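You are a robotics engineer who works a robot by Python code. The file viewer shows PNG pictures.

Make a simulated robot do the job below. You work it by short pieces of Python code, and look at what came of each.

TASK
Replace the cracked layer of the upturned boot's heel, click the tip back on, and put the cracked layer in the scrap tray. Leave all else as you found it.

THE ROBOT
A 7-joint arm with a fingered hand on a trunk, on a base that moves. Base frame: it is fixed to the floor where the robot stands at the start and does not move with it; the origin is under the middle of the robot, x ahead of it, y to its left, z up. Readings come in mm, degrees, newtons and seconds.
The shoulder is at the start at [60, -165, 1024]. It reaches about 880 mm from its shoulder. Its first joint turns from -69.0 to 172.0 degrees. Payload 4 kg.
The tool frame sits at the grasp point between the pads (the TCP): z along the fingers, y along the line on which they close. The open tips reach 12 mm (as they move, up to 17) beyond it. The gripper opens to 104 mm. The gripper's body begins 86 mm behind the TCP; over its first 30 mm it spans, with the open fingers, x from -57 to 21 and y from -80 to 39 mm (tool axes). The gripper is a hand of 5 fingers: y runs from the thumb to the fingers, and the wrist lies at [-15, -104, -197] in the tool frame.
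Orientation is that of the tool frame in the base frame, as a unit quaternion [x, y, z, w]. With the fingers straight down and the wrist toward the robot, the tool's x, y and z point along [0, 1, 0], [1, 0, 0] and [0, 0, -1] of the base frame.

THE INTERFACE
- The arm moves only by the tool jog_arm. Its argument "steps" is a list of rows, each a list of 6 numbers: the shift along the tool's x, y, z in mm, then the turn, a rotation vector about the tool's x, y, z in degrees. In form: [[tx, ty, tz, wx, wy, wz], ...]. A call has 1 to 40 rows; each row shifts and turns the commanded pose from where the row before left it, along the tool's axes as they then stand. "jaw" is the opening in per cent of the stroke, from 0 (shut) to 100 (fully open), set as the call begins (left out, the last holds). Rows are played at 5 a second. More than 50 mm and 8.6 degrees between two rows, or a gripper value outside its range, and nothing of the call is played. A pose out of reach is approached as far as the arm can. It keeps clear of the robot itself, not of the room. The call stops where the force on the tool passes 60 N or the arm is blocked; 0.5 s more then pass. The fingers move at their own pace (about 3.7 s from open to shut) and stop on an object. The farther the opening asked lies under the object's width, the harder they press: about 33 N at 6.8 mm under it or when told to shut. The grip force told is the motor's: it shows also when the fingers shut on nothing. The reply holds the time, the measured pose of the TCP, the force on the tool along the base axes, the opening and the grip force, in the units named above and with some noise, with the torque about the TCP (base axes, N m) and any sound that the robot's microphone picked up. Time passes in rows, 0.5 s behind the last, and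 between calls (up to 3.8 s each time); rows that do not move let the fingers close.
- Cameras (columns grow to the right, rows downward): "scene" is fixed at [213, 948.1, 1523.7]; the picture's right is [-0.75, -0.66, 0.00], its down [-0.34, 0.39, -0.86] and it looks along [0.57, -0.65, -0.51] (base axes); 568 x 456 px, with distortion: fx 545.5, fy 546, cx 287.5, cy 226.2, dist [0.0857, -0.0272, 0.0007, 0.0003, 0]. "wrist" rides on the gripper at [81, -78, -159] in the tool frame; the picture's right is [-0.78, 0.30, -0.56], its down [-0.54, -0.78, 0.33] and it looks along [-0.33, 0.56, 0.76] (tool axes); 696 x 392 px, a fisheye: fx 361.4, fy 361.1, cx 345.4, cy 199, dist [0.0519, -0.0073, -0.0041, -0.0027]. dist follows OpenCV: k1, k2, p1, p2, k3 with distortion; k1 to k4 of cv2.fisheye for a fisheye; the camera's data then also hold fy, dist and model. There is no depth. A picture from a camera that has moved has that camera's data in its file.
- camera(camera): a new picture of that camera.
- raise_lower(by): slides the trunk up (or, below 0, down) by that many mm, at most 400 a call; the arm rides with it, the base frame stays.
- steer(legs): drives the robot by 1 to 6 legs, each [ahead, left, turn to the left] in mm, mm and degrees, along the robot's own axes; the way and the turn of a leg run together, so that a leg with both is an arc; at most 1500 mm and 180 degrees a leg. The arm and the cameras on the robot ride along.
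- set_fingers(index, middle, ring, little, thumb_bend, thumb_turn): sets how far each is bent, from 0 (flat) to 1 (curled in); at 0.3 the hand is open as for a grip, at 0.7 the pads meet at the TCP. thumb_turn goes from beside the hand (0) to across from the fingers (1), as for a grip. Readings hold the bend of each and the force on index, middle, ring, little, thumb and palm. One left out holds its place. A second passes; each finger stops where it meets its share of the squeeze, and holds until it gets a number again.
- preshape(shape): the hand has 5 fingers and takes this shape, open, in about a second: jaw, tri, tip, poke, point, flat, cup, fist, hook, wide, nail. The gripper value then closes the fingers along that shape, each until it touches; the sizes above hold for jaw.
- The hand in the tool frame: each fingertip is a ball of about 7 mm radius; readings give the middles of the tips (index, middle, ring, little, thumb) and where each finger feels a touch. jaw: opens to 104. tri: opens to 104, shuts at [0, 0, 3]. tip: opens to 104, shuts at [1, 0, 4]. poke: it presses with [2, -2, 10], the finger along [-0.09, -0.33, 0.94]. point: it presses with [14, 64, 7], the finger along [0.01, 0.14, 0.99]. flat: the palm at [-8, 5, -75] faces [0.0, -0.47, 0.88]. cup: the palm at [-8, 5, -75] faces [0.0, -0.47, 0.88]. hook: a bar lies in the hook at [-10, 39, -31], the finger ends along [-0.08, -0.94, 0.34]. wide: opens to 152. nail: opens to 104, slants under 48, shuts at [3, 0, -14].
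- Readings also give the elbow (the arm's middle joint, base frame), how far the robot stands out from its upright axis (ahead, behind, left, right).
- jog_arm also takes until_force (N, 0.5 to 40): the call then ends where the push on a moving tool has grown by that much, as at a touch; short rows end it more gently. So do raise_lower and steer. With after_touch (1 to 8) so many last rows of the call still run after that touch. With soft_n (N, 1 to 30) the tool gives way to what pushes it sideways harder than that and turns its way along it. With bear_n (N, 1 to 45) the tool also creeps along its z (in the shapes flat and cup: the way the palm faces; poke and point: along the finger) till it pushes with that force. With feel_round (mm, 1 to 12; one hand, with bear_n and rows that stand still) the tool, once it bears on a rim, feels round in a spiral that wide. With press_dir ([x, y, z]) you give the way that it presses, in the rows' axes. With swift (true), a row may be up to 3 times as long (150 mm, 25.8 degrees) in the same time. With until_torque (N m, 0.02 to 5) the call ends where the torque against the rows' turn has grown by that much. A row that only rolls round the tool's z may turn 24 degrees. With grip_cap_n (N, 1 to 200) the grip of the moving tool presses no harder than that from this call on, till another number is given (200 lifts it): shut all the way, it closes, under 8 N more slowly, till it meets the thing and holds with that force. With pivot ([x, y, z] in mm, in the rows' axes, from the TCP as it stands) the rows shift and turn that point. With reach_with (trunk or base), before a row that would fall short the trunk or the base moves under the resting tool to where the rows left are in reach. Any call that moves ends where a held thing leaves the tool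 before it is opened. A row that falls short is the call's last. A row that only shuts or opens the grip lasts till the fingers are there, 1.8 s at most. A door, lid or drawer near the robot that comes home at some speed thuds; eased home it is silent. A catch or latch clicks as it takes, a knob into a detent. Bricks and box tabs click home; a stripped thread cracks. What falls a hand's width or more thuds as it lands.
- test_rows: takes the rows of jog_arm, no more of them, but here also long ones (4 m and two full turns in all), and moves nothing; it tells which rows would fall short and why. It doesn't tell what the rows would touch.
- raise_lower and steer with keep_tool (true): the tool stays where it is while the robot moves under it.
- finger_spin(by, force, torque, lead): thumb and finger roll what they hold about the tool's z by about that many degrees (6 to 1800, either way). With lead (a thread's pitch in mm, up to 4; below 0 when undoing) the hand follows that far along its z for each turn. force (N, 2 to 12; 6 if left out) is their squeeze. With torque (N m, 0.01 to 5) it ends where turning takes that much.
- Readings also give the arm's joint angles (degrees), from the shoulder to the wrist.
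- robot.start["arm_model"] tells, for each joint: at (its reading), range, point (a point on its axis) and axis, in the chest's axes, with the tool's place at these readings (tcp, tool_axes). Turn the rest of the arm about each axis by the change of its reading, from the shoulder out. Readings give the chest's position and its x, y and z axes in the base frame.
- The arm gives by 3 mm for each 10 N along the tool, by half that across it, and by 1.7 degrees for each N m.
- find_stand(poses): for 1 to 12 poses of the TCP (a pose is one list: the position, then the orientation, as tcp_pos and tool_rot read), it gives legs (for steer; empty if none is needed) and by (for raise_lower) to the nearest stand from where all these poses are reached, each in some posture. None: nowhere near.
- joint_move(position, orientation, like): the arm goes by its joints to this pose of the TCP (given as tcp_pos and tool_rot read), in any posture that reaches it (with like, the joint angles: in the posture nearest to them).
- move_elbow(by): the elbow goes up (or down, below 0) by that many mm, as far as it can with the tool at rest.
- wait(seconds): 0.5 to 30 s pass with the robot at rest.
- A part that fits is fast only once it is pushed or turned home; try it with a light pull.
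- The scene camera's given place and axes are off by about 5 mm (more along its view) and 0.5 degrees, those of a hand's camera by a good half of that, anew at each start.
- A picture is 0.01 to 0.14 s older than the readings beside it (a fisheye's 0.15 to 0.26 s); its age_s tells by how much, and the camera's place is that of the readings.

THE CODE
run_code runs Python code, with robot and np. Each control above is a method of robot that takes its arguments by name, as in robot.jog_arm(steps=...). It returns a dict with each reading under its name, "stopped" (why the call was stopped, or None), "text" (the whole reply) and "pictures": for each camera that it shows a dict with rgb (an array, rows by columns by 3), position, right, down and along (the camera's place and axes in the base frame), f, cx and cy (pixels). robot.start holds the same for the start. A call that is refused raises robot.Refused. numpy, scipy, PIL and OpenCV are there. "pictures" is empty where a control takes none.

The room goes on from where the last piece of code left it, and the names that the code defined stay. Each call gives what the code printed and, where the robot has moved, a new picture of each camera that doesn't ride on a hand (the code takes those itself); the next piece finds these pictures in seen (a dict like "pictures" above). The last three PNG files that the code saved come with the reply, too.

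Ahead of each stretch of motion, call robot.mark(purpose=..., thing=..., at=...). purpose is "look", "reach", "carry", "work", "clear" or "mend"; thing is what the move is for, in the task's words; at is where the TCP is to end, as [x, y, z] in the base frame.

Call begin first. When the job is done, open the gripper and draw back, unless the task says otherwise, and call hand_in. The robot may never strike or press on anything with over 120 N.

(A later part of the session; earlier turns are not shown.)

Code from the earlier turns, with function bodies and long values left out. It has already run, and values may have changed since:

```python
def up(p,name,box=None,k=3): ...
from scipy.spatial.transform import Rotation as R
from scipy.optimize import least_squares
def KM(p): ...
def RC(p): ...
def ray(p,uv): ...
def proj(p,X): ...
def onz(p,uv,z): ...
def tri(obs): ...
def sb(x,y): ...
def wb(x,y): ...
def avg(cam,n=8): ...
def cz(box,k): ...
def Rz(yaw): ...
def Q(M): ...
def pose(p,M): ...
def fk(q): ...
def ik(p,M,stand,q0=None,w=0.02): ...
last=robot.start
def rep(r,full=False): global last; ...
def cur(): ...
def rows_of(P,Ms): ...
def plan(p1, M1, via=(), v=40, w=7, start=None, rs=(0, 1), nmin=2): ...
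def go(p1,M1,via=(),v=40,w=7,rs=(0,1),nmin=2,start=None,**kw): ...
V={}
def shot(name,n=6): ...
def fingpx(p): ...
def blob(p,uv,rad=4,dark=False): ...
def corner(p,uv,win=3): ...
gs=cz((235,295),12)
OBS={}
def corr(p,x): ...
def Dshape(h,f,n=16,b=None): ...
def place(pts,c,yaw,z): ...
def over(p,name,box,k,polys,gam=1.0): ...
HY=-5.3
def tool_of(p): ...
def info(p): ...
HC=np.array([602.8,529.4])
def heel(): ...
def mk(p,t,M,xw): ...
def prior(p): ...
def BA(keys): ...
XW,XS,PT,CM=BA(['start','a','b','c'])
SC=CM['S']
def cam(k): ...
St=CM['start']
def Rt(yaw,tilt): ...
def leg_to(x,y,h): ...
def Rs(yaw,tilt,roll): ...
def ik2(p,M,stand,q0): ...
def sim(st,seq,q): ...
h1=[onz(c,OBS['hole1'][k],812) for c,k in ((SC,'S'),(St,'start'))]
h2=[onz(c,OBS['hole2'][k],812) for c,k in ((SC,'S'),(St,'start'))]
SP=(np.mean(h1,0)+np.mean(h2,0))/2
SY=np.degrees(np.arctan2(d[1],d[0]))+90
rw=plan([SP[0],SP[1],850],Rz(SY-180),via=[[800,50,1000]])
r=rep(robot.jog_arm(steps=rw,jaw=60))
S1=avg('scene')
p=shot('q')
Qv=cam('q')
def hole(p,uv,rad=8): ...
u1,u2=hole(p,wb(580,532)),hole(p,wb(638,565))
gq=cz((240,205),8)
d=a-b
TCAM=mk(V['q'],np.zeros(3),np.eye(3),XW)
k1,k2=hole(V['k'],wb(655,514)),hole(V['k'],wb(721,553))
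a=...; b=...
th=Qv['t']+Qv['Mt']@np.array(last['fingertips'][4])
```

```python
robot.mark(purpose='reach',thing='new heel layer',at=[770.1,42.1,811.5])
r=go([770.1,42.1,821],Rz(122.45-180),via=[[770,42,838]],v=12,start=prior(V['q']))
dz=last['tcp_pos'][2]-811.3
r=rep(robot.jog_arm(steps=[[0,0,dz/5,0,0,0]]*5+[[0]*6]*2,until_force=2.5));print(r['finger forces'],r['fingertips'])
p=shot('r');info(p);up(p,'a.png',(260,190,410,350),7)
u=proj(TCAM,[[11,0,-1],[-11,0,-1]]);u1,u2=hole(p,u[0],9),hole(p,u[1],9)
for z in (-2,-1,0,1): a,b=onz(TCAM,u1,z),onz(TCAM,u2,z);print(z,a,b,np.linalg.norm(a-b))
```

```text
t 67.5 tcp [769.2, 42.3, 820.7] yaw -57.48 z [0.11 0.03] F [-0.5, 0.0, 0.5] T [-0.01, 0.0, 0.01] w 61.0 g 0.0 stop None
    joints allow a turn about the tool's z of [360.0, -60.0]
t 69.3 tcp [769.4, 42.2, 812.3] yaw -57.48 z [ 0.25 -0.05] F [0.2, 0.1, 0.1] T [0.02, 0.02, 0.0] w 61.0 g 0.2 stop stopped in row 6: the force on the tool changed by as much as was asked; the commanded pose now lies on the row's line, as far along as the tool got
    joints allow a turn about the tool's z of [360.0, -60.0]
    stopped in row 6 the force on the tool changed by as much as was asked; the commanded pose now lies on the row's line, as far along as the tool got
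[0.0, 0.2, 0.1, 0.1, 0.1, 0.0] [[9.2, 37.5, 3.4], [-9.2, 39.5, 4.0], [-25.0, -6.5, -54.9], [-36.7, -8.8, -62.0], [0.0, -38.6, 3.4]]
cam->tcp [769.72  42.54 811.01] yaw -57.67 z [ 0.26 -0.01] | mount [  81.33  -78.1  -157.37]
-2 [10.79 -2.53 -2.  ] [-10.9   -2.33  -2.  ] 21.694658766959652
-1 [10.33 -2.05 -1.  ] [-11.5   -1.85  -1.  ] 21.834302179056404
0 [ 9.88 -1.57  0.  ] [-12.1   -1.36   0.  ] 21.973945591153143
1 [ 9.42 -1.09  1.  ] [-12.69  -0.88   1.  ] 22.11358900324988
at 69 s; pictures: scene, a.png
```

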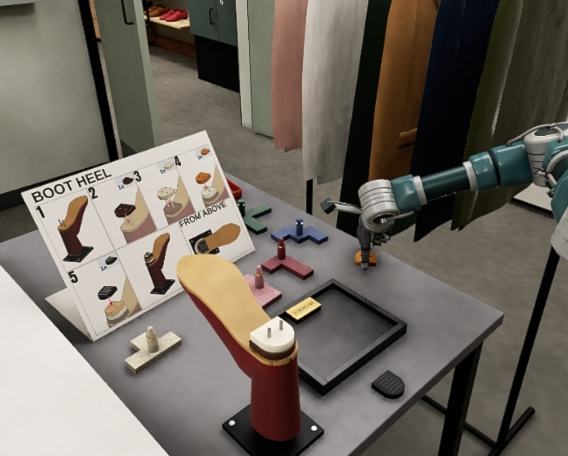

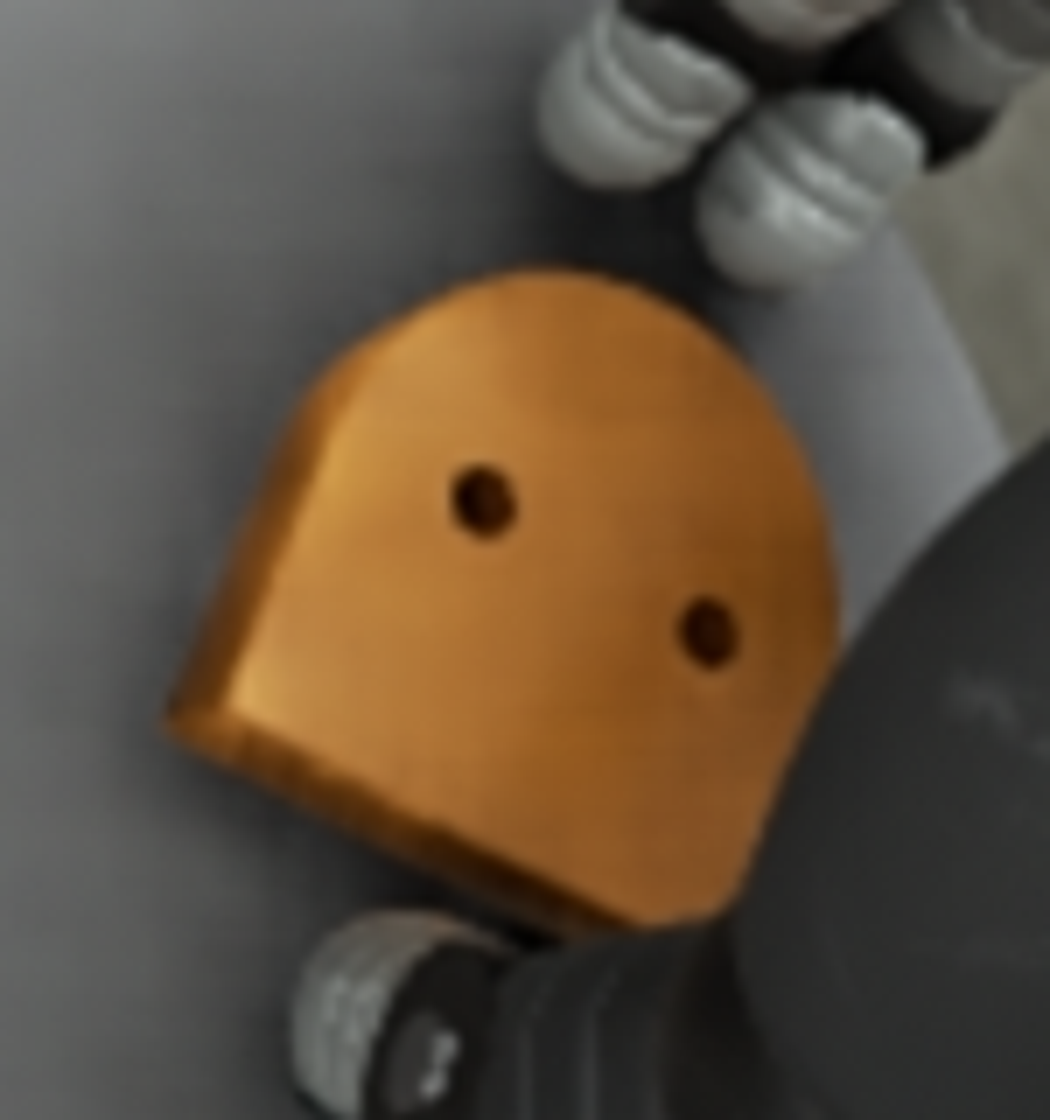

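```python
r=rep(robot.jog_arm(steps=[[-0.6,-1.3,0,0,0,0]]+[[0]*6]*5,jaw=0),True)
p=shot('s');info(p);up(p,'a.png',(260,190,410,350),7)
def inhand(p,zs=(-2,-1,0)):
    u=proj(TCAM,[[11,0,-1],[-11,0,-1]]);u1,u2=hole(p,u[0],9),hole(p,u[1],9);u1,u2=hole(p,u1,8),hole(p,u2,8)
    for z in zs: a,b=onz(TCAM,u1,z),onz(TCAM,u2,z);d=a-b;print(z,(a+b)/2,'%.2f ang %.2f'%(np.linalg.norm(d),np.degrees(np.arctan2(d[1],d[0]))))
    return u1,u2
inhand(p)
```

```text
t 71.0 tcp [769.0, 43.1, 811.5] yaw -57.48 z [0.11 0.03] F [-0.3, -0.4, 1.3] T [-0.03, 0.02, 0.01] w 35.8 g 33.1 stop None
time_s: 71.0
tcp_pos: [769.0, 43.1, 811.5]
tool_rot: [0.96, 0.28, 0.001, 0.0]
wrist_force: [-0.3, -0.4, 1.3]
mean force: [0.25, -0.42, 1.19]
ft_torque: [-0.03, 0.02, 0.01]
width: 35.8
gripper_force: 33.1
shape: tri
bend: [0.55, 0.55, 0.98, 0.99, 0.55, 1.0]
finger forces: [16.5, 15.8, 0.0, 0.0, 31.4, 0.0]
fingertips: [[9.0, 26.2, 3.9], [-8.7, 27.3, 3.3], [-24.1, -6.6, -60.1], [-36.2, -8.0, -65.8], [0.0, -27.9, 2.6]]
touch: [[6.8, 22.2, 4.6], [-9.1, 22.6, 4.1], -, -, [-0.6, -23.9, 2.6]]
joint angles: [102.9, 118.9, -123.8, 101.2, -139.5, 76.5, -73.2]
elbow: [449.0, -40.1, 1127.1]
joints allow a turn about the tool's z of: [360.0, -60.0]
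trunk travel left (down, up): [-667.0, 243.0]
robot x, y, heading: [132.1, 316.2, 51.2]
stands out: [245.0, 240.0, 240.0, 729.0]
chest position: [137.1, 315.6, 1171.0]
chest axes: [[0.6244, 0.7811, 0.0002], [-0.7811, 0.6244, 0.0044], [0.0033, -0.0029, 1.0]]
cam->tcp [769.16  42.15 812.74] yaw -57.56 z [ 0.24 -0.03] | mount [  80.22  -77.64 -159.79]
-2 [-0.7  -0.24 -2.  ] 21.87 ang 0.23
-1 [-1.23  0.26 -1.  ] 22.01 ang 0.23
0 [-1.77  0.75  0.  ] 22.15 ang 0.23
at 71 s; pictures: scene, a.png
```

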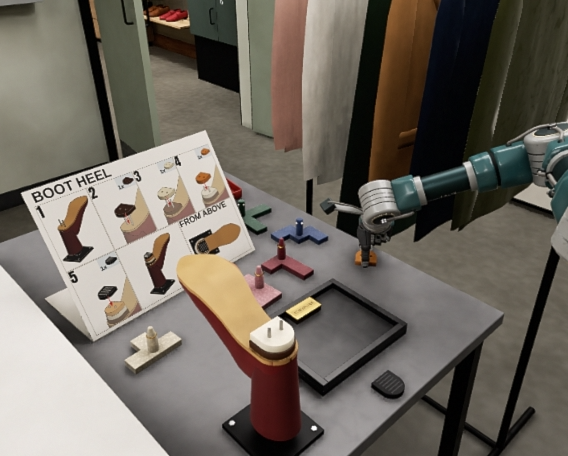

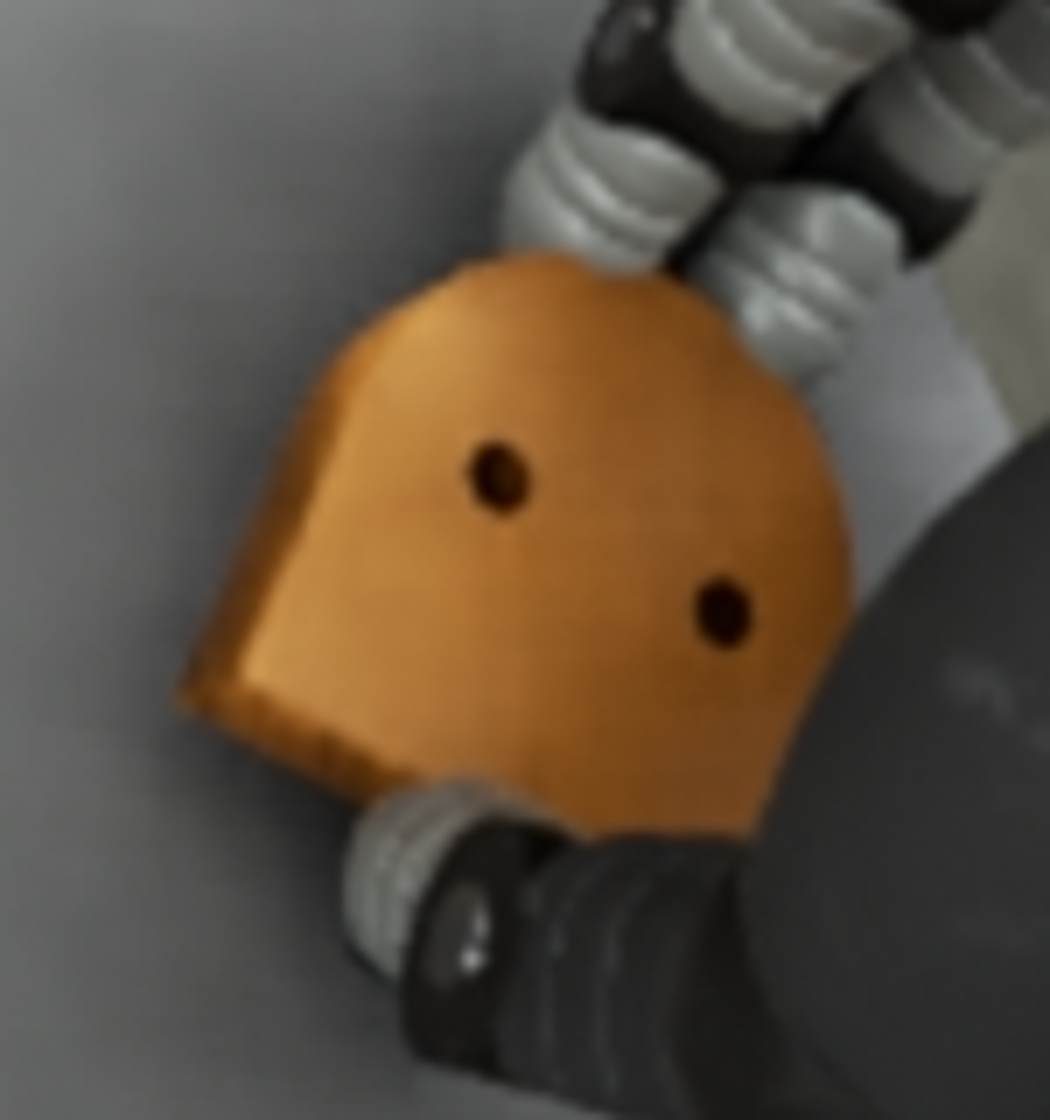

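```python
MH=Rz(HY-180)
rw=plan([602,531,1088],MH,via=[[769,43,1020],[620,330,1130]],rs=(0.04,0.97),w=7.5)
t=robot.test_rows(steps=rw)['text'];print(len(rw),t,np.sum(rw,0))
if t.startswith('every'):
    robot.mark(purpose='carry',thing='new heel layer',at=[603,529,1019])
    r=rep(robot.jog_arm(steps=rw));print(r['joint angles'],r['elbow'],r['finger forces'],r['chest position'])
    p=shot('t');info(p);up(p,'a.png',None,2);up(p,'b.png',(215,195,405,365),6);inhand(p)
    S4=avg('scene');up(S4,'c.png',(225,250,325,370),10)
```

```text
27 every row is in reach
fingertips at the last pose, as now bent (base frame): [[574.0, 524.0, 1083.0], [575.0, 542.0, 1083.0], [610.0, 555.0, 1147.0], [612.0, 566.0, 1153.0], [629.0, 528.0, 1084.0]] [-385.35 -235.53 -276.77   -0.11   -0.1   127.82]
t 77.8 tcp [601.3, 530.3, 1087.3] yaw 174.73 z [0. 0.] F [0.5, -0.4, -1.5] T [-0.01, 0.0, -0.01] w 34.4 g 33.2 stop None
    touch [[8.1, 22.6, 3.9], [-7.9, 23.0, 4.1], None, None, [-0.5, -24.2, 3.1]]
    joints allow a turn about the tool's z of [90.0, -270.0]
[-36.6, 136.3, 26.5, 88.8, -17.0, 85.6, 68.9] [582.2, 248.3, 1361.5] [15.9, 16.4, 0.0, 0.0, 32.3, 0.0] [137.2, 319.4, 1172.3]
cam->tcp [ 599.54  530.32 1087.65] yaw 174.67 z [-0.03  0.07] | mount [  81.11  -76.57 -158.8 ]
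-2 [-0.7  -0.48 -2.  ] 21.74 ang -0.37
-1 [-1.23  0.02 -1.  ] 21.88 ang -0.37
0 [-1.76  0.51  0.  ] 22.02 ang -0.37
at 78 s; pictures: scene, a.png, b.png, c.png
```

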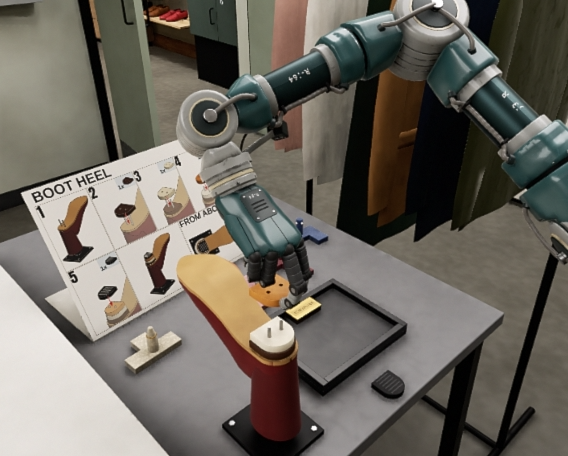

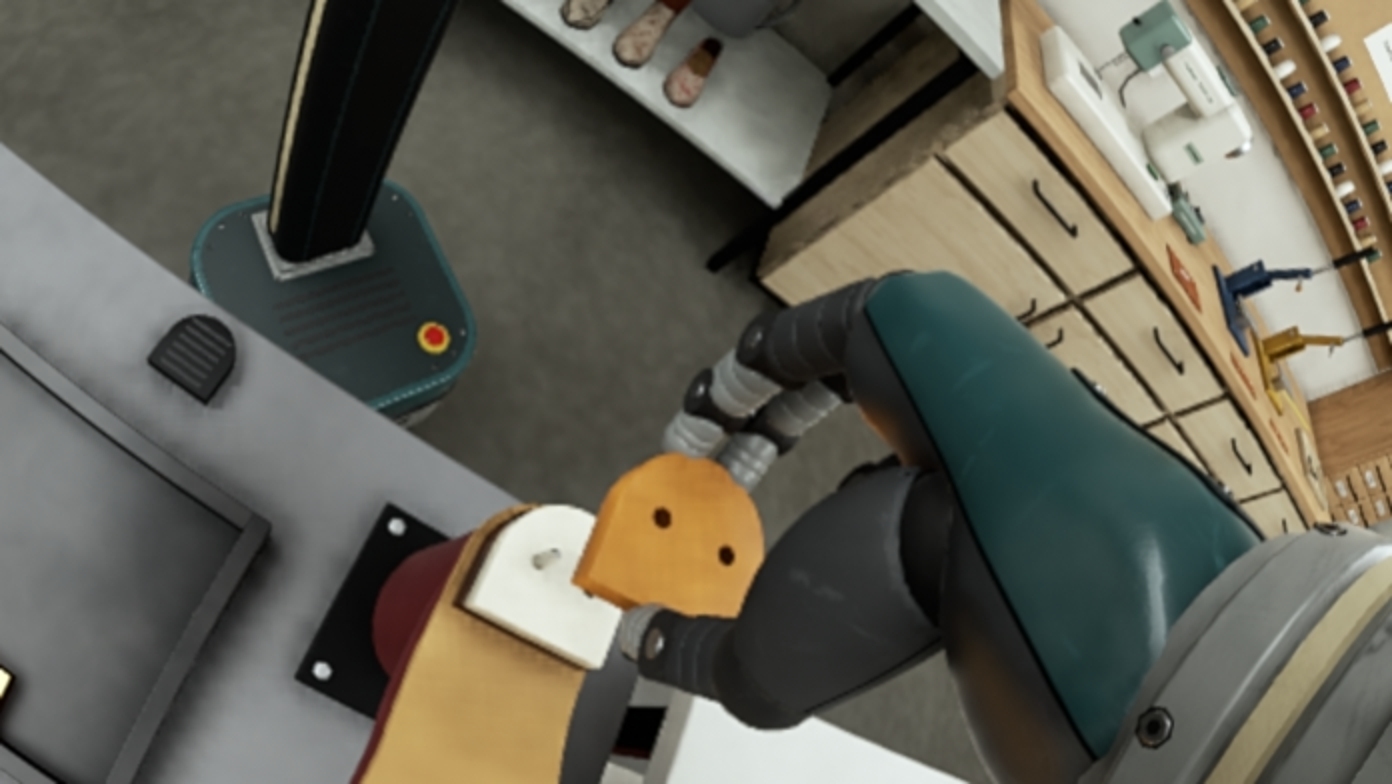

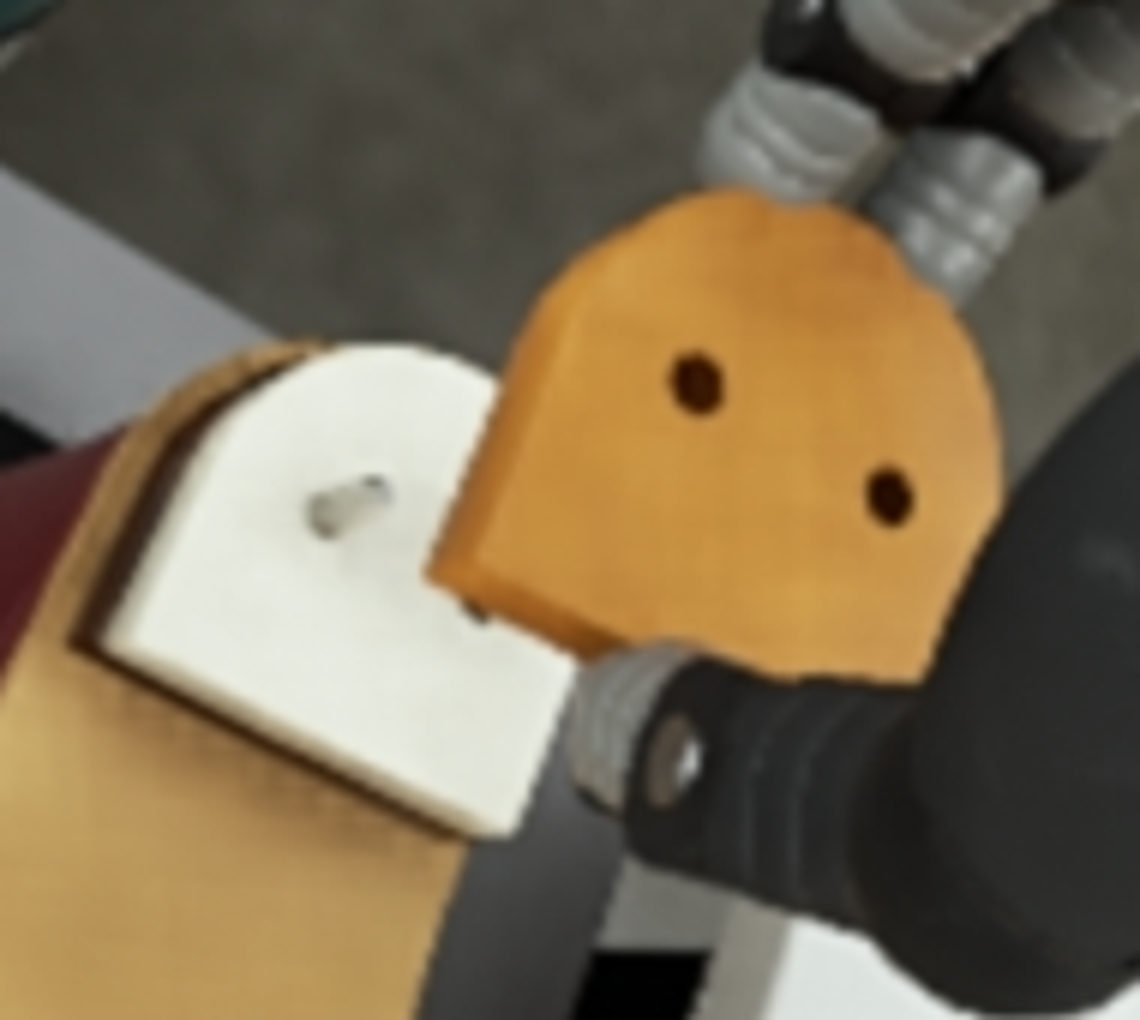

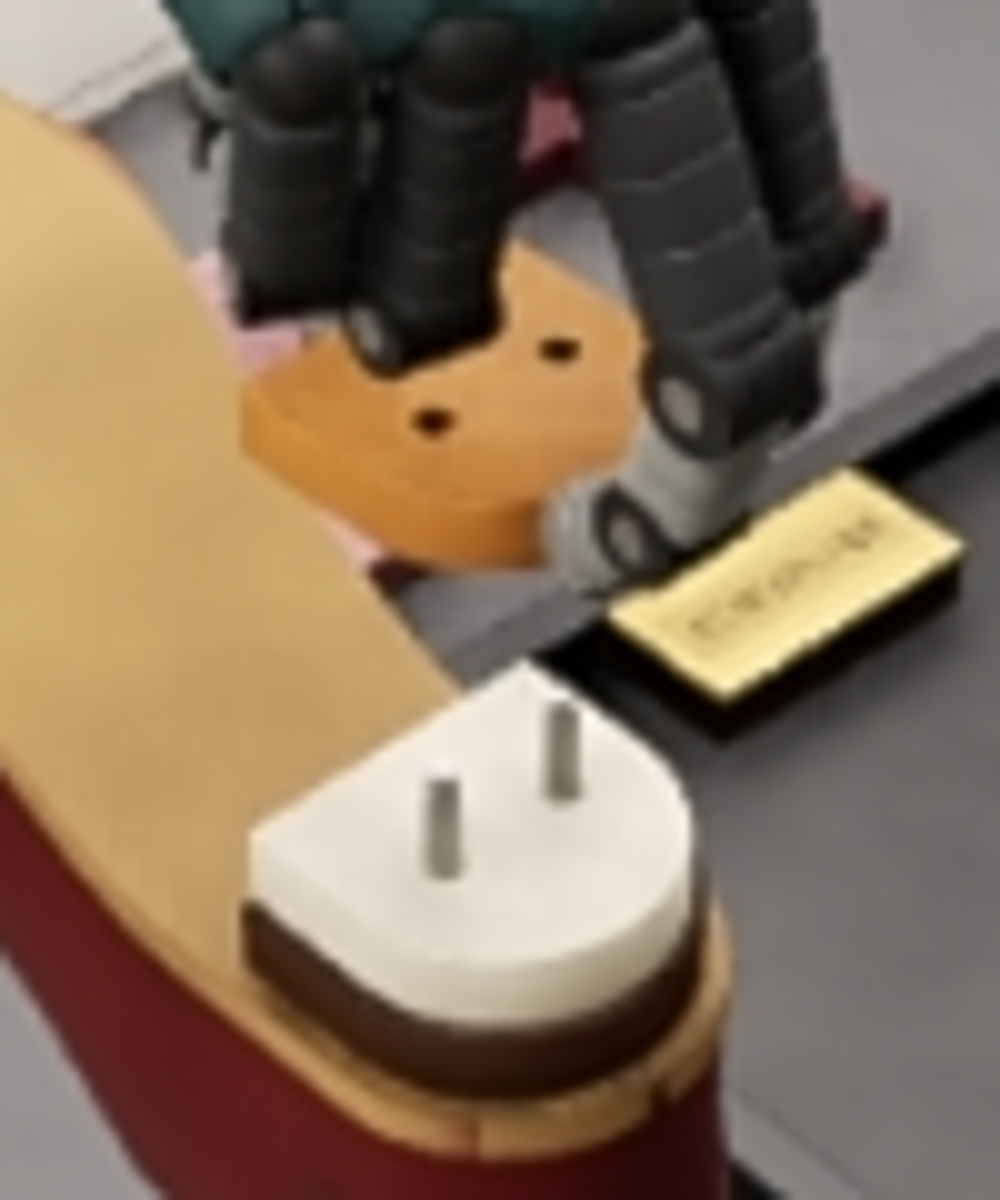

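```python
from scipy.ndimage import map_coordinates,gaussian_filter1d
def edges(c,pts3,chan,rng=3.0,sign=-1):
    # pts3: list of (point, point a bit further along, inner point)
    out=[]
    for X,X2,Xi in pts3:
        u=proj(c,X);t=proj(c,X2)-u;t/=np.linalg.norm(t);n=np.array([t[1],-t[0]])
        if n@(proj(c,Xi)-u)>0:n=-n
        s=np.arange(-rng-2,rng+2.01,0.1)
        v=np.mean([map_coordinates(chan,(u[None]+s[:,None]*n+k*t)[:,::-1].T,order=3) for k in (-1,0,1)],0)
        g=sign*gaussian_filter1d(v,4,order=1);g[np.abs(s)>rng]=-1e9;i=np.argmax(g);out.append((u+s[i]*n,g[i]*10))
    return out
def Dsd(q,h,f):  # signed distance to the D outline
    x,y=q[:,0],q[:,1]
    return np.where(x<0,np.hypot(x,y)-h,np.maximum(np.abs(y)-h,x-f))
def Dsamples(h,f,step=2.5):
    P=Dshape(h,f,64);Ls=np.r_[0,np.cumsum(np.linalg.norm(np.diff(P,axis=0),axis=1))];s=np.arange(0,Ls[-1],step)
    I=lambda s:np.c_[np.interp(s,Ls,P[:,0]),np.interp(s,Ls,P[:,1])]
    a,b=I(s),I(s+.05);ok=np.hypot(a[:,0]-f,np.abs(a[:,1])-h)>3
    return a[ok],b[ok]
def loc(X,c,yaw): return (X[:,:2]-c[:2])@R.from_euler('z',yaw,degrees=True).as_matrix()[:2,:2]
def fitD(c,ctr,yaw,z,h,f,chan,sel,rng=3,sign=-1,fix=False):
    x=np.array([ctr[0],ctr[1],yaw,h,f])
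    for it in range(3):
        a,b=Dsamples(x[3],x[4]);m=sel(a);a,b=a[m],b[m]
        E=edges(c,list(zip(place(a,x,x[2],z),place(b,x,x[2],z),place(a*0.8,x,x[2],z))),chan,rng if it==0 else 1.5,sign)
        X=onz(c,np.array([e[0] for e in E]),z)
        s=least_squares(lambda x:np.r_[Dsd(loc(X,x,x[2]),x[3],x[4]),(x[3]-h)*(10 if fix else .1),(x[4]-f)*(10 if fix else .1)],x,loss='cauchy',f_scale=0.25);x=s.x
    return x,X,np.median(np.abs(s.fun))
ZW=1007.8
Sc=corr(S4,XS);Tv=cam('t')
xs,Xs,e=fitD(Sc,HC,HY,ZW,25.7,24,S4['rgb'][...,2].astype(float),lambda a:a[:,0]<99,2);print('scene',xs,e)
xw,Xw,e=fitD(Tv,HC,HY,ZW,25.7,24,Tv['rgb'][...,2].astype(float),lambda a:(a[:,1]<3)|(a[:,0]>8),6);print('wrist',xw,e)
gt=cz((215,195),6);g4=cz((225,250),10)
print('pins scene',onz(Sc,g4(562,790),ZW),onz(Sc,g4(443,868),ZW),'tips',onz(Sc,gs(551,289),1025.3),onz(Sc,gs(410,378),1025.3))
print('pin wrist',onz(Tv,gt(328,516),ZW),onz(Tv,gt(376,492),1025.3))
u1,u2=inhand(V['t'],(-1,))
Hw=[Tv['t']+Tv['Mt']@onz(TCAM,u,-0.8) for u in (u1,u2)];print('holes wrist',Hw)
hs=[hole(S4,g4(560,348),4),hole(S4,g4(433,421),4)]
print('holes scene',[onz(Sc,u,Hw[0][2]) for u in hs])
over(Tv,'a.png',(215,240,325,345),10,[(place(Dshape(*xw[3:]),xw,xw[2],ZW),'red')]+[(X,'blue') for X in Xw])
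over(Sc,'b.png',(240,305,305,365),16,[(place(Dshape(*xs[3:]),xs,xs[2],ZW),'red')]+[(X,'blue') for X in Xs])
```

```text
scene [601.5  530.52  -5.69  26.16  23.98] 0.14172963697154728
wrist [603.11 528.63  -5.09  27.27  24.59] 0.1119029786817265
pins scene [ 600.5   519.28 1007.8 ] [ 602.4   541.62 1007.8 ] tips [ 600.98  519.15 1025.3 ] [ 602.97  540.83 1025.3 ]
pin wrist [ 600.26  519.36 1007.8 ] [ 600.66  517.98 1025.3 ]
-1 [-1.23  0.02 -1.  ] 21.88 ang -0.37
holes wrist [array([ 599.93,  520.73, 1088.18]), array([ 601.81,  542.56, 1088.19])]
holes scene [array([ 596.56,  523.31, 1088.18]), array([ 598.83,  545.29, 1088.18])]
at 78 s; pictures: a.png, b.png
```

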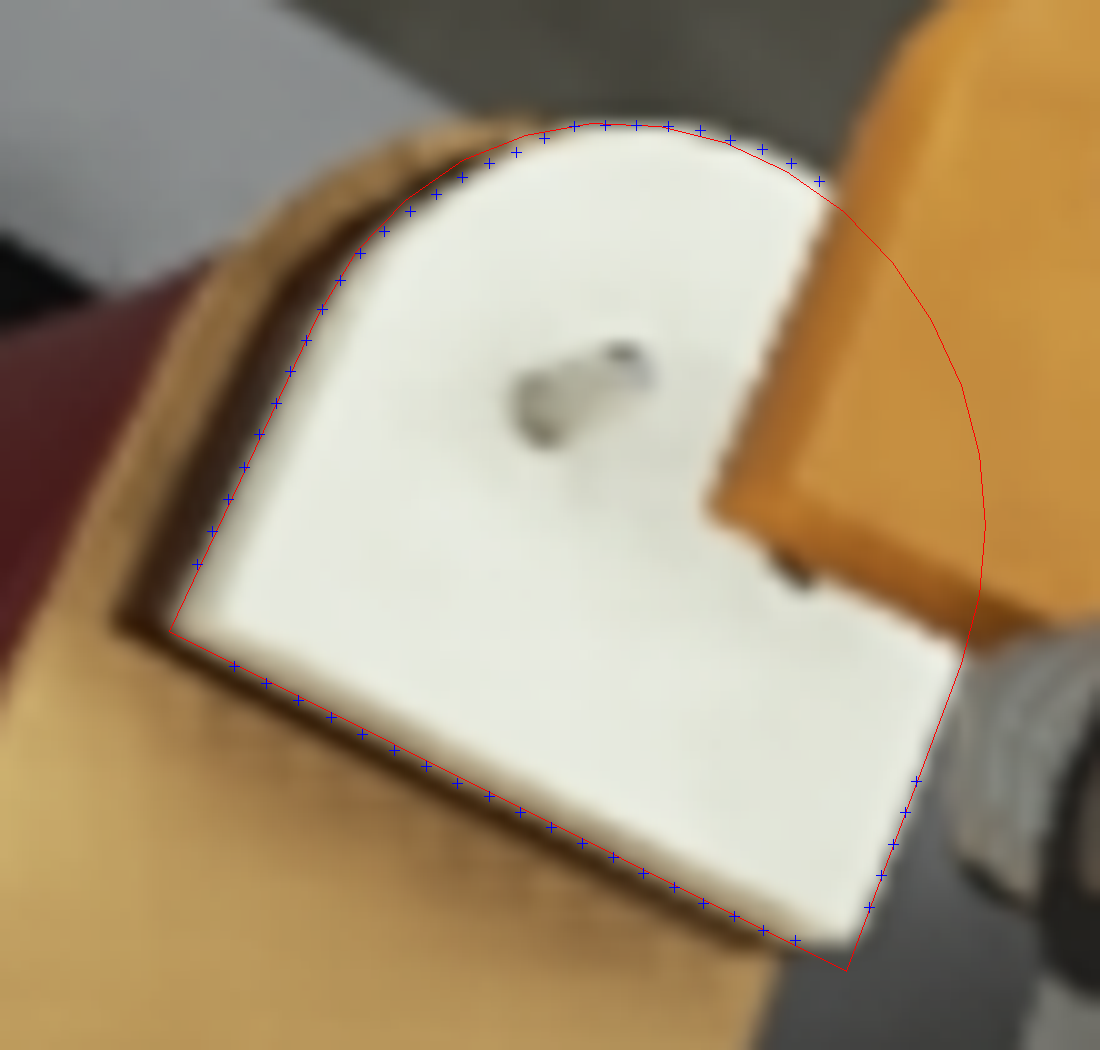

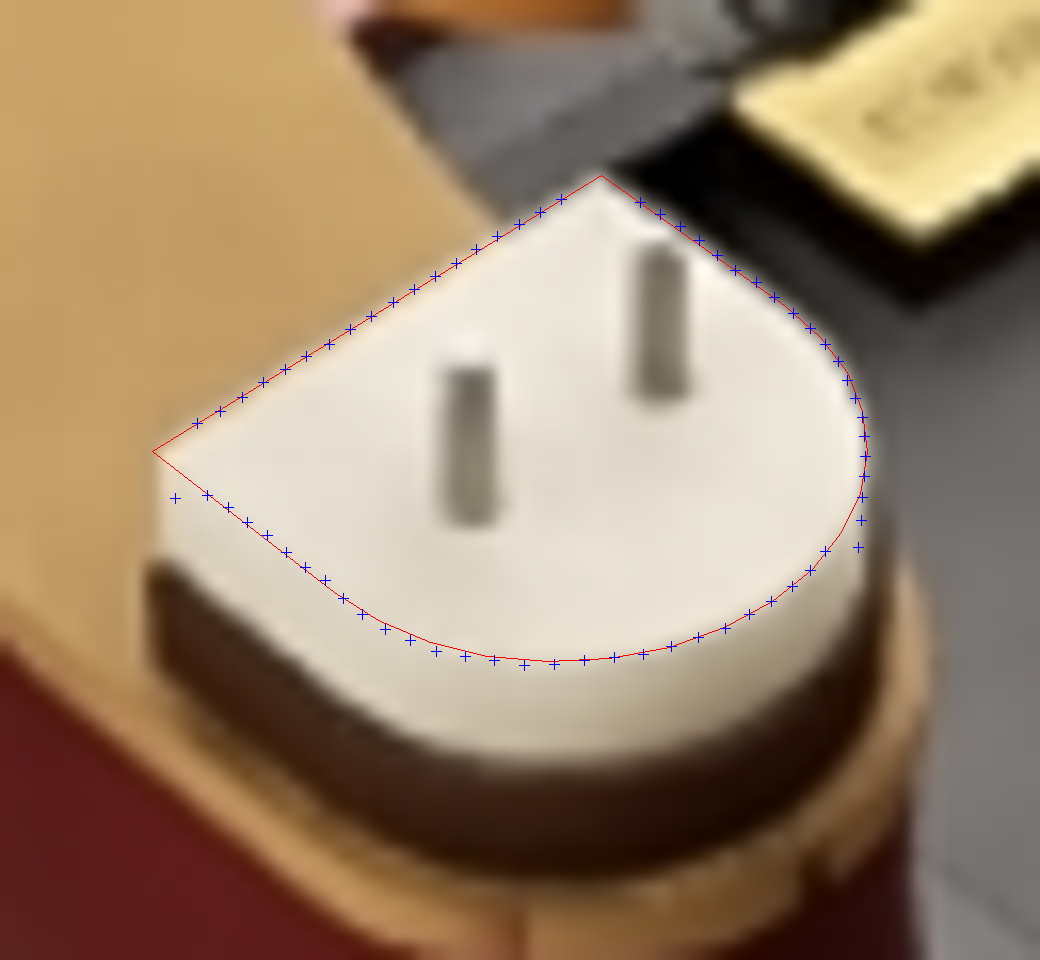

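```python
def shift(d,v=12,dyaw=0,extra=0,**kw):
    p0,M0=cur();M1=R.from_euler('z',dyaw,degrees=True).as_matrix()@M0
    return rep(robot.jog_arm(steps=plan(p0+np.array(d),M1,v=v,nmin=1)+[[0]*6]*extra,**kw))
r=shift([1.5,-2.2,-44],v=14,extra=1)
p=shot('u');info(p);up(p,'a.png',(245,205,395,345),8);u1,u2=inhand(p)
S5=avg('scene');up(S5,'b.png',(235,280,315,370),12)
```

```text
t 79.2 tcp [602.1, 528.0, 1042.6] yaw 174.73 z [0. 0.] F [-0.4, 0.5, 0.1] T [-0.01, -0.01, -0.01] w 34.4 g 32.9 stop None
    touch [[9.0, 21.5, 3.6], [-8.1, 22.5, 3.3], None, None, [-0.3, -24.2, 2.8]]
    joints allow a turn about the tool's z of [90.0, -270.0]
cam->tcp [ 603.02  527.62 1042.52] yaw 174.55 z [ 0.   -0.05] | mount [  81.09  -78.98 -158.6 ]
-2 [-0.7  -0.47 -2.  ] 21.75 ang -0.41
-1 [-1.23  0.02 -1.  ] 21.89 ang -0.41
0 [-1.76  0.52  0.  ] 22.03 ang -0.41
at 79 s; pictures: scene, a.png, b.png
```

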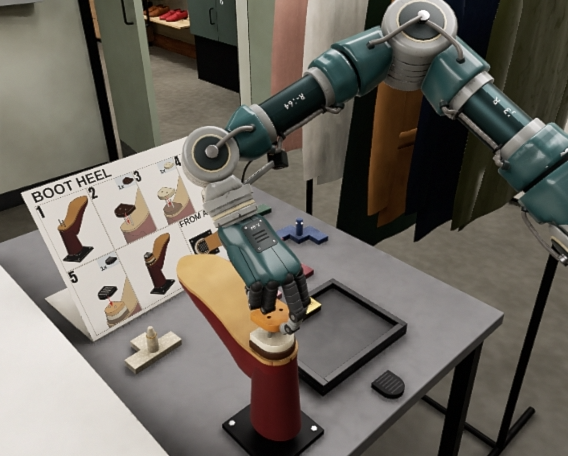

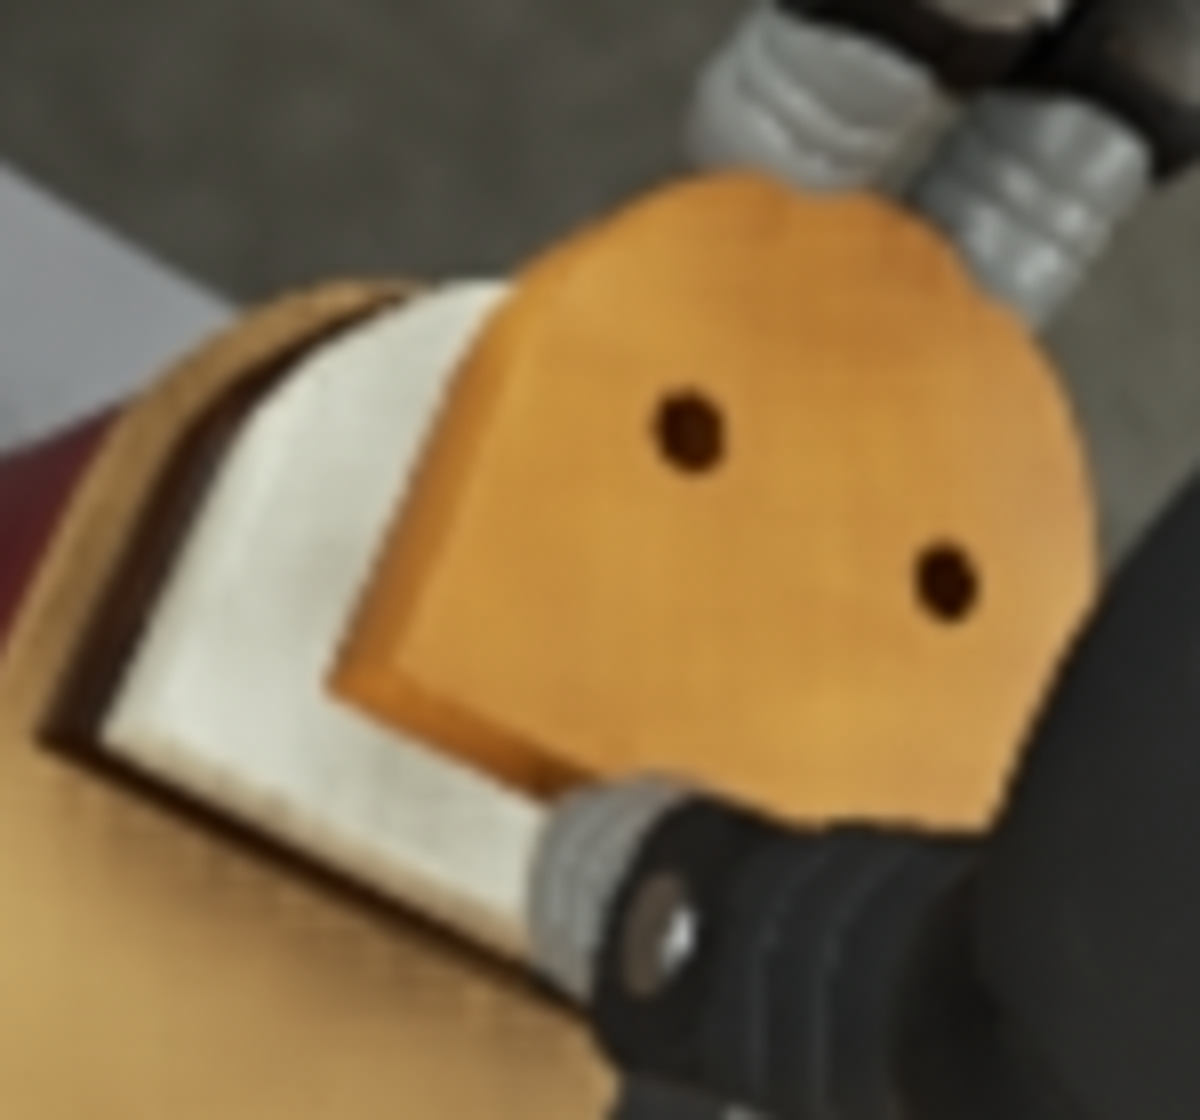

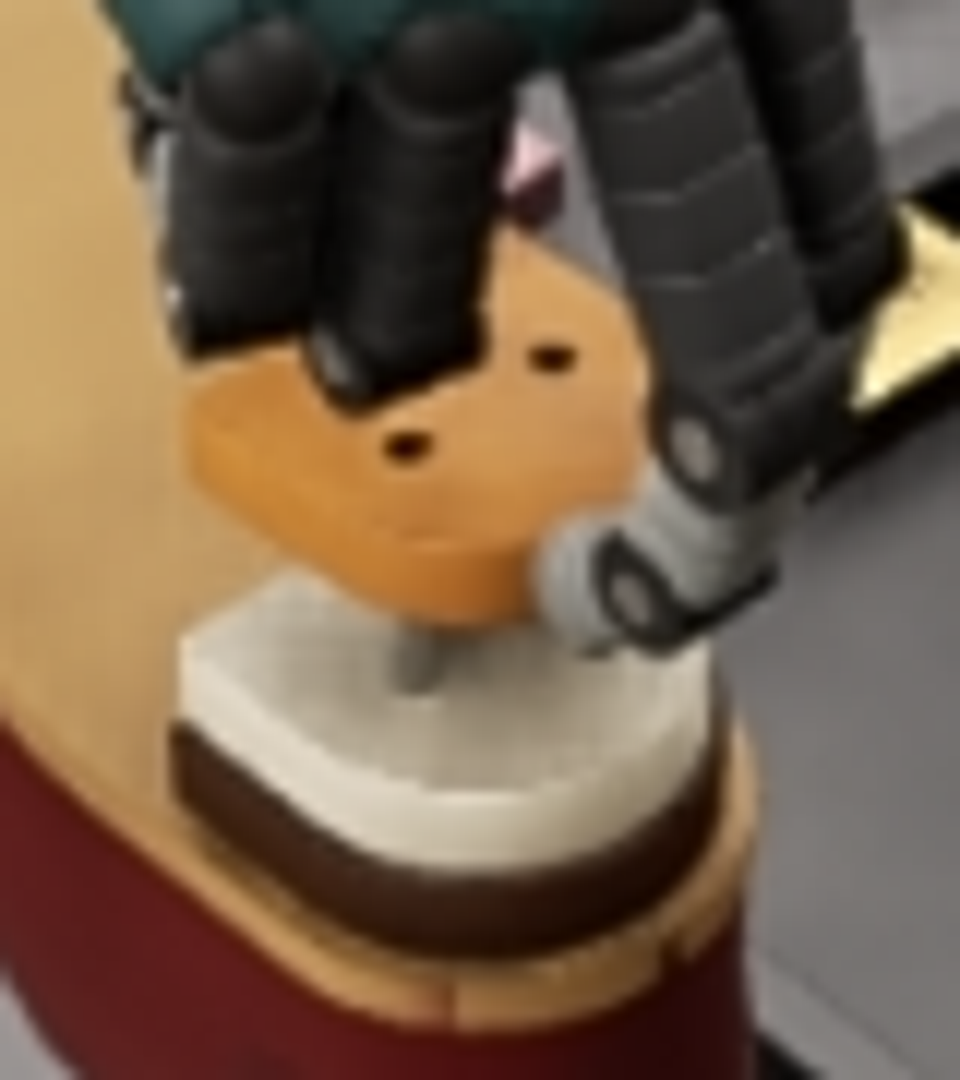

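```python
PINS=np.array([601.65,530.35])
def white_edges(c,ctr,zw,rng=5):
    # bottom edges (front, right side) of the white layer -> corner position
    z=zw-12;ch=c['rgb'][...,2].astype(float)
    a=np.r_[[[24,y] for y in np.arange(-21,8,2.)],[[x,-26] for x in np.arange(2,21,2.)]];nf=len(np.arange(-21,8,2.))
    b=a+np.r_[[[0,.05]]*nf,[[.05,0]]*(len(a)-nf)]
    E=edges(c,list(zip(place(a,ctr,HY,z),place(b,ctr,HY,z),place(a*.8,ctr,HY,z))),ch,rng,-1)
    q=loc(onz(c,np.array([e[0] for e in E]),z),np.array(ctr),HY)
    return place([[np.median(q[:nf,0]),np.median(q[nf:,1])]],ctr,HY,z)[0,:2]
zw=ZW+2.25
pinR=(onz(Tv,gt(328,516),zw)+onz(Tv,gt(376,492),zw+17.5))[:2]/2
pm=place([[0,11]],pinR,HY,0)[0,:2];OFF=pm-white_edges(Tv,pm,zw);print(pm,OFF,loc(-OFF[None],np.zeros(2),HY))
def offset(k,ctr_tool,scene_uv):
    c=cam(k);H=c['t']+c['Mt']@ctr_tool;out=[]
    for gap in np.arange(-6,6.1,1)+H[2]-ZW:
        dw=white_edges(c,PINS,H[2]-gap,7)+OFF-H[:2]
        ds=PINS-np.mean([onz(SC,u,ZW+gap) for u in scene_uv],0)[:2]
        out.append((np.linalg.norm(dw-ds),gap,dw,ds))
    out.sort(key=lambda o:o[0])
    for o in out[:3]: print('err %.2f gap %.1f'%o[:2],o[2],o[3])
g5=cz((235,280),12)
hs=[hole(S5,g5(551,357),4),hole(S5,g5(405,446),4)]
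offset('u',np.array([-1.45,0.22,-0.6]),hs)
```

```text
[602.17 528.86] [-21.12  27.42] [[ 23.56 -25.35]]
err 1.72 gap 37.4 [0.13 0.65] [-1.53  0.21]
err 1.77 gap 38.4 [-0.09  0.99] [-0.72 -0.67]
err 2.81 gap 36.4 [0.36 0.37] [-2.35  1.09]
at 79 s; pictures: none, as the robot has not moved
```

```python
print(hs,g5(551,357),g5(405,446),[hole(S4,g4(560,348),4),hole(S4,g4(433,421),4)],g4(560,348),g4(433,421))
hs=[blob(S5,g5(551,357),2.8,True),blob(S5,g5(405,446),2.8,True)];print(hs)
offset('u',np.array([-1.45,0.22,-0.6]),hs)
offset('t',np.array([-1.45,0.22,-0.6]),[blob(S4,g4(560,348),2.8,True),blob(S4,g4(433,421),2.8,True)])
```

```text
[array([280.51, 309.44]), array([266.86, 311.78])] (280.4583333333333, 309.2916666666667) (268.2916666666667, 316.7083333333333) [array([280.5 , 284.59]), array([267.83, 291.77])] (280.55, 284.35) (267.85, 291.65)
[array([280.56, 309.43]), array([268.5, 316.7])]
err 0.58 gap 34.4 [ 0.85 -0.24] [ 0.28 -0.1 ]
err 1.15 gap 35.4 [0.6  0.06] [ 1.09 -0.97]
err 2.06 gap 33.4 [ 1.08 -0.52] [-0.53  0.77]
err 1.26 gap 78.2 [ 1.33 -2.83] [ 1.86 -1.69]
err 1.61 gap 79.2 [ 1.13 -2.59] [ 2.74 -2.64]
err 2.39 gap 77.2 [ 1.52 -3.06] [ 0.97 -0.73]
at 79 s; pictures: none, as the robot has not moved
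```

```python
robot.mark(purpose='carry',thing='new heel layer',at=[602.6,527.8,1020])
d=cur()[1].T@[0.5,-0.2,0]
r=rep(robot.jog_arm(steps=[[float(d[0]),float(d[1]),2,0,0,0]]+[[0,0,2,0,0,0]]*12,until_force=6),True)
p=shot('v');info(p);up(p,'a.png',(245,205,395,345),8)
S6=avg('scene');up(S6,'b.png',(235,280,315,370),12)
```

```text
t 82.5 tcp [603.2, 528.4, 1019.9] yaw 174.73 z [0. 0.] F [-0.3, 1.2, 2.1] T [0.03, 0.0, 0.02] w 34.4 g 33.2 stop stopped in row 13: the force on the tool changed by as much as was asked; the commanded pose now lies on the row's line, as far along as the tool got
time_s: 82.5
tcp_pos: [603.2, 528.4, 1019.9]
tool_rot: [-0.674, 0.739, 0.0, 0.0]
wrist_force: [-0.3, 1.2, 2.1]
ft_torque: [0.03, 0.0, 0.02]
width: 34.4
gripper_force: 33.2
shape: tri
bend: [0.55, 0.55, 1.0, 1.0, 0.55, 1.0]
finger forces: [17.2, 16.2, 0.0, 0.1, 32.7, 0.0]
fingertips: [[9.0, 26.2, 3.9], [-8.7, 27.3, 3.3], [-24.9, -4.1, -65.7], [-37.0, -5.7, -71.6], [0.0, -27.9, 2.6]]
touch: [[7.9, 22.3, 3.9], [-8.0, 23.7, 4.3], -, -, [0.0, -24.3, 2.2]]
joint angles: [-42.6, 135.3, 24.7, 91.3, -19.2, 78.1, 65.0]
elbow: [596.9, 259.7, 1339.9]
joints allow a turn about the tool's z of: [90.0, -270.0]
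trunk travel left (down, up): [-667.0, 243.0]
robot x, y, heading: [132.1, 316.2, 51.2]
stands out: [576.0, 240.0, 240.0, 480.0]
chest position: [137.1, 319.4, 1172.2]
chest axes: [[0.6244, 0.7811, -0.0022], [-0.7811, 0.6244, 0.003], [0.0037, -0.0002, 1.0]]
stopped in row 13: the force on the tool changed by as much as was asked; the commanded pose now lies on the row's line, as far along as the tool got
cam->tcp [ 602.04  527.87 1021.98] yaw 174.58 z [-0.05  0.01] | mount [  81.56  -77.11 -160.6 ]
at 83 s; pictures: scene, a.png, b.png
```

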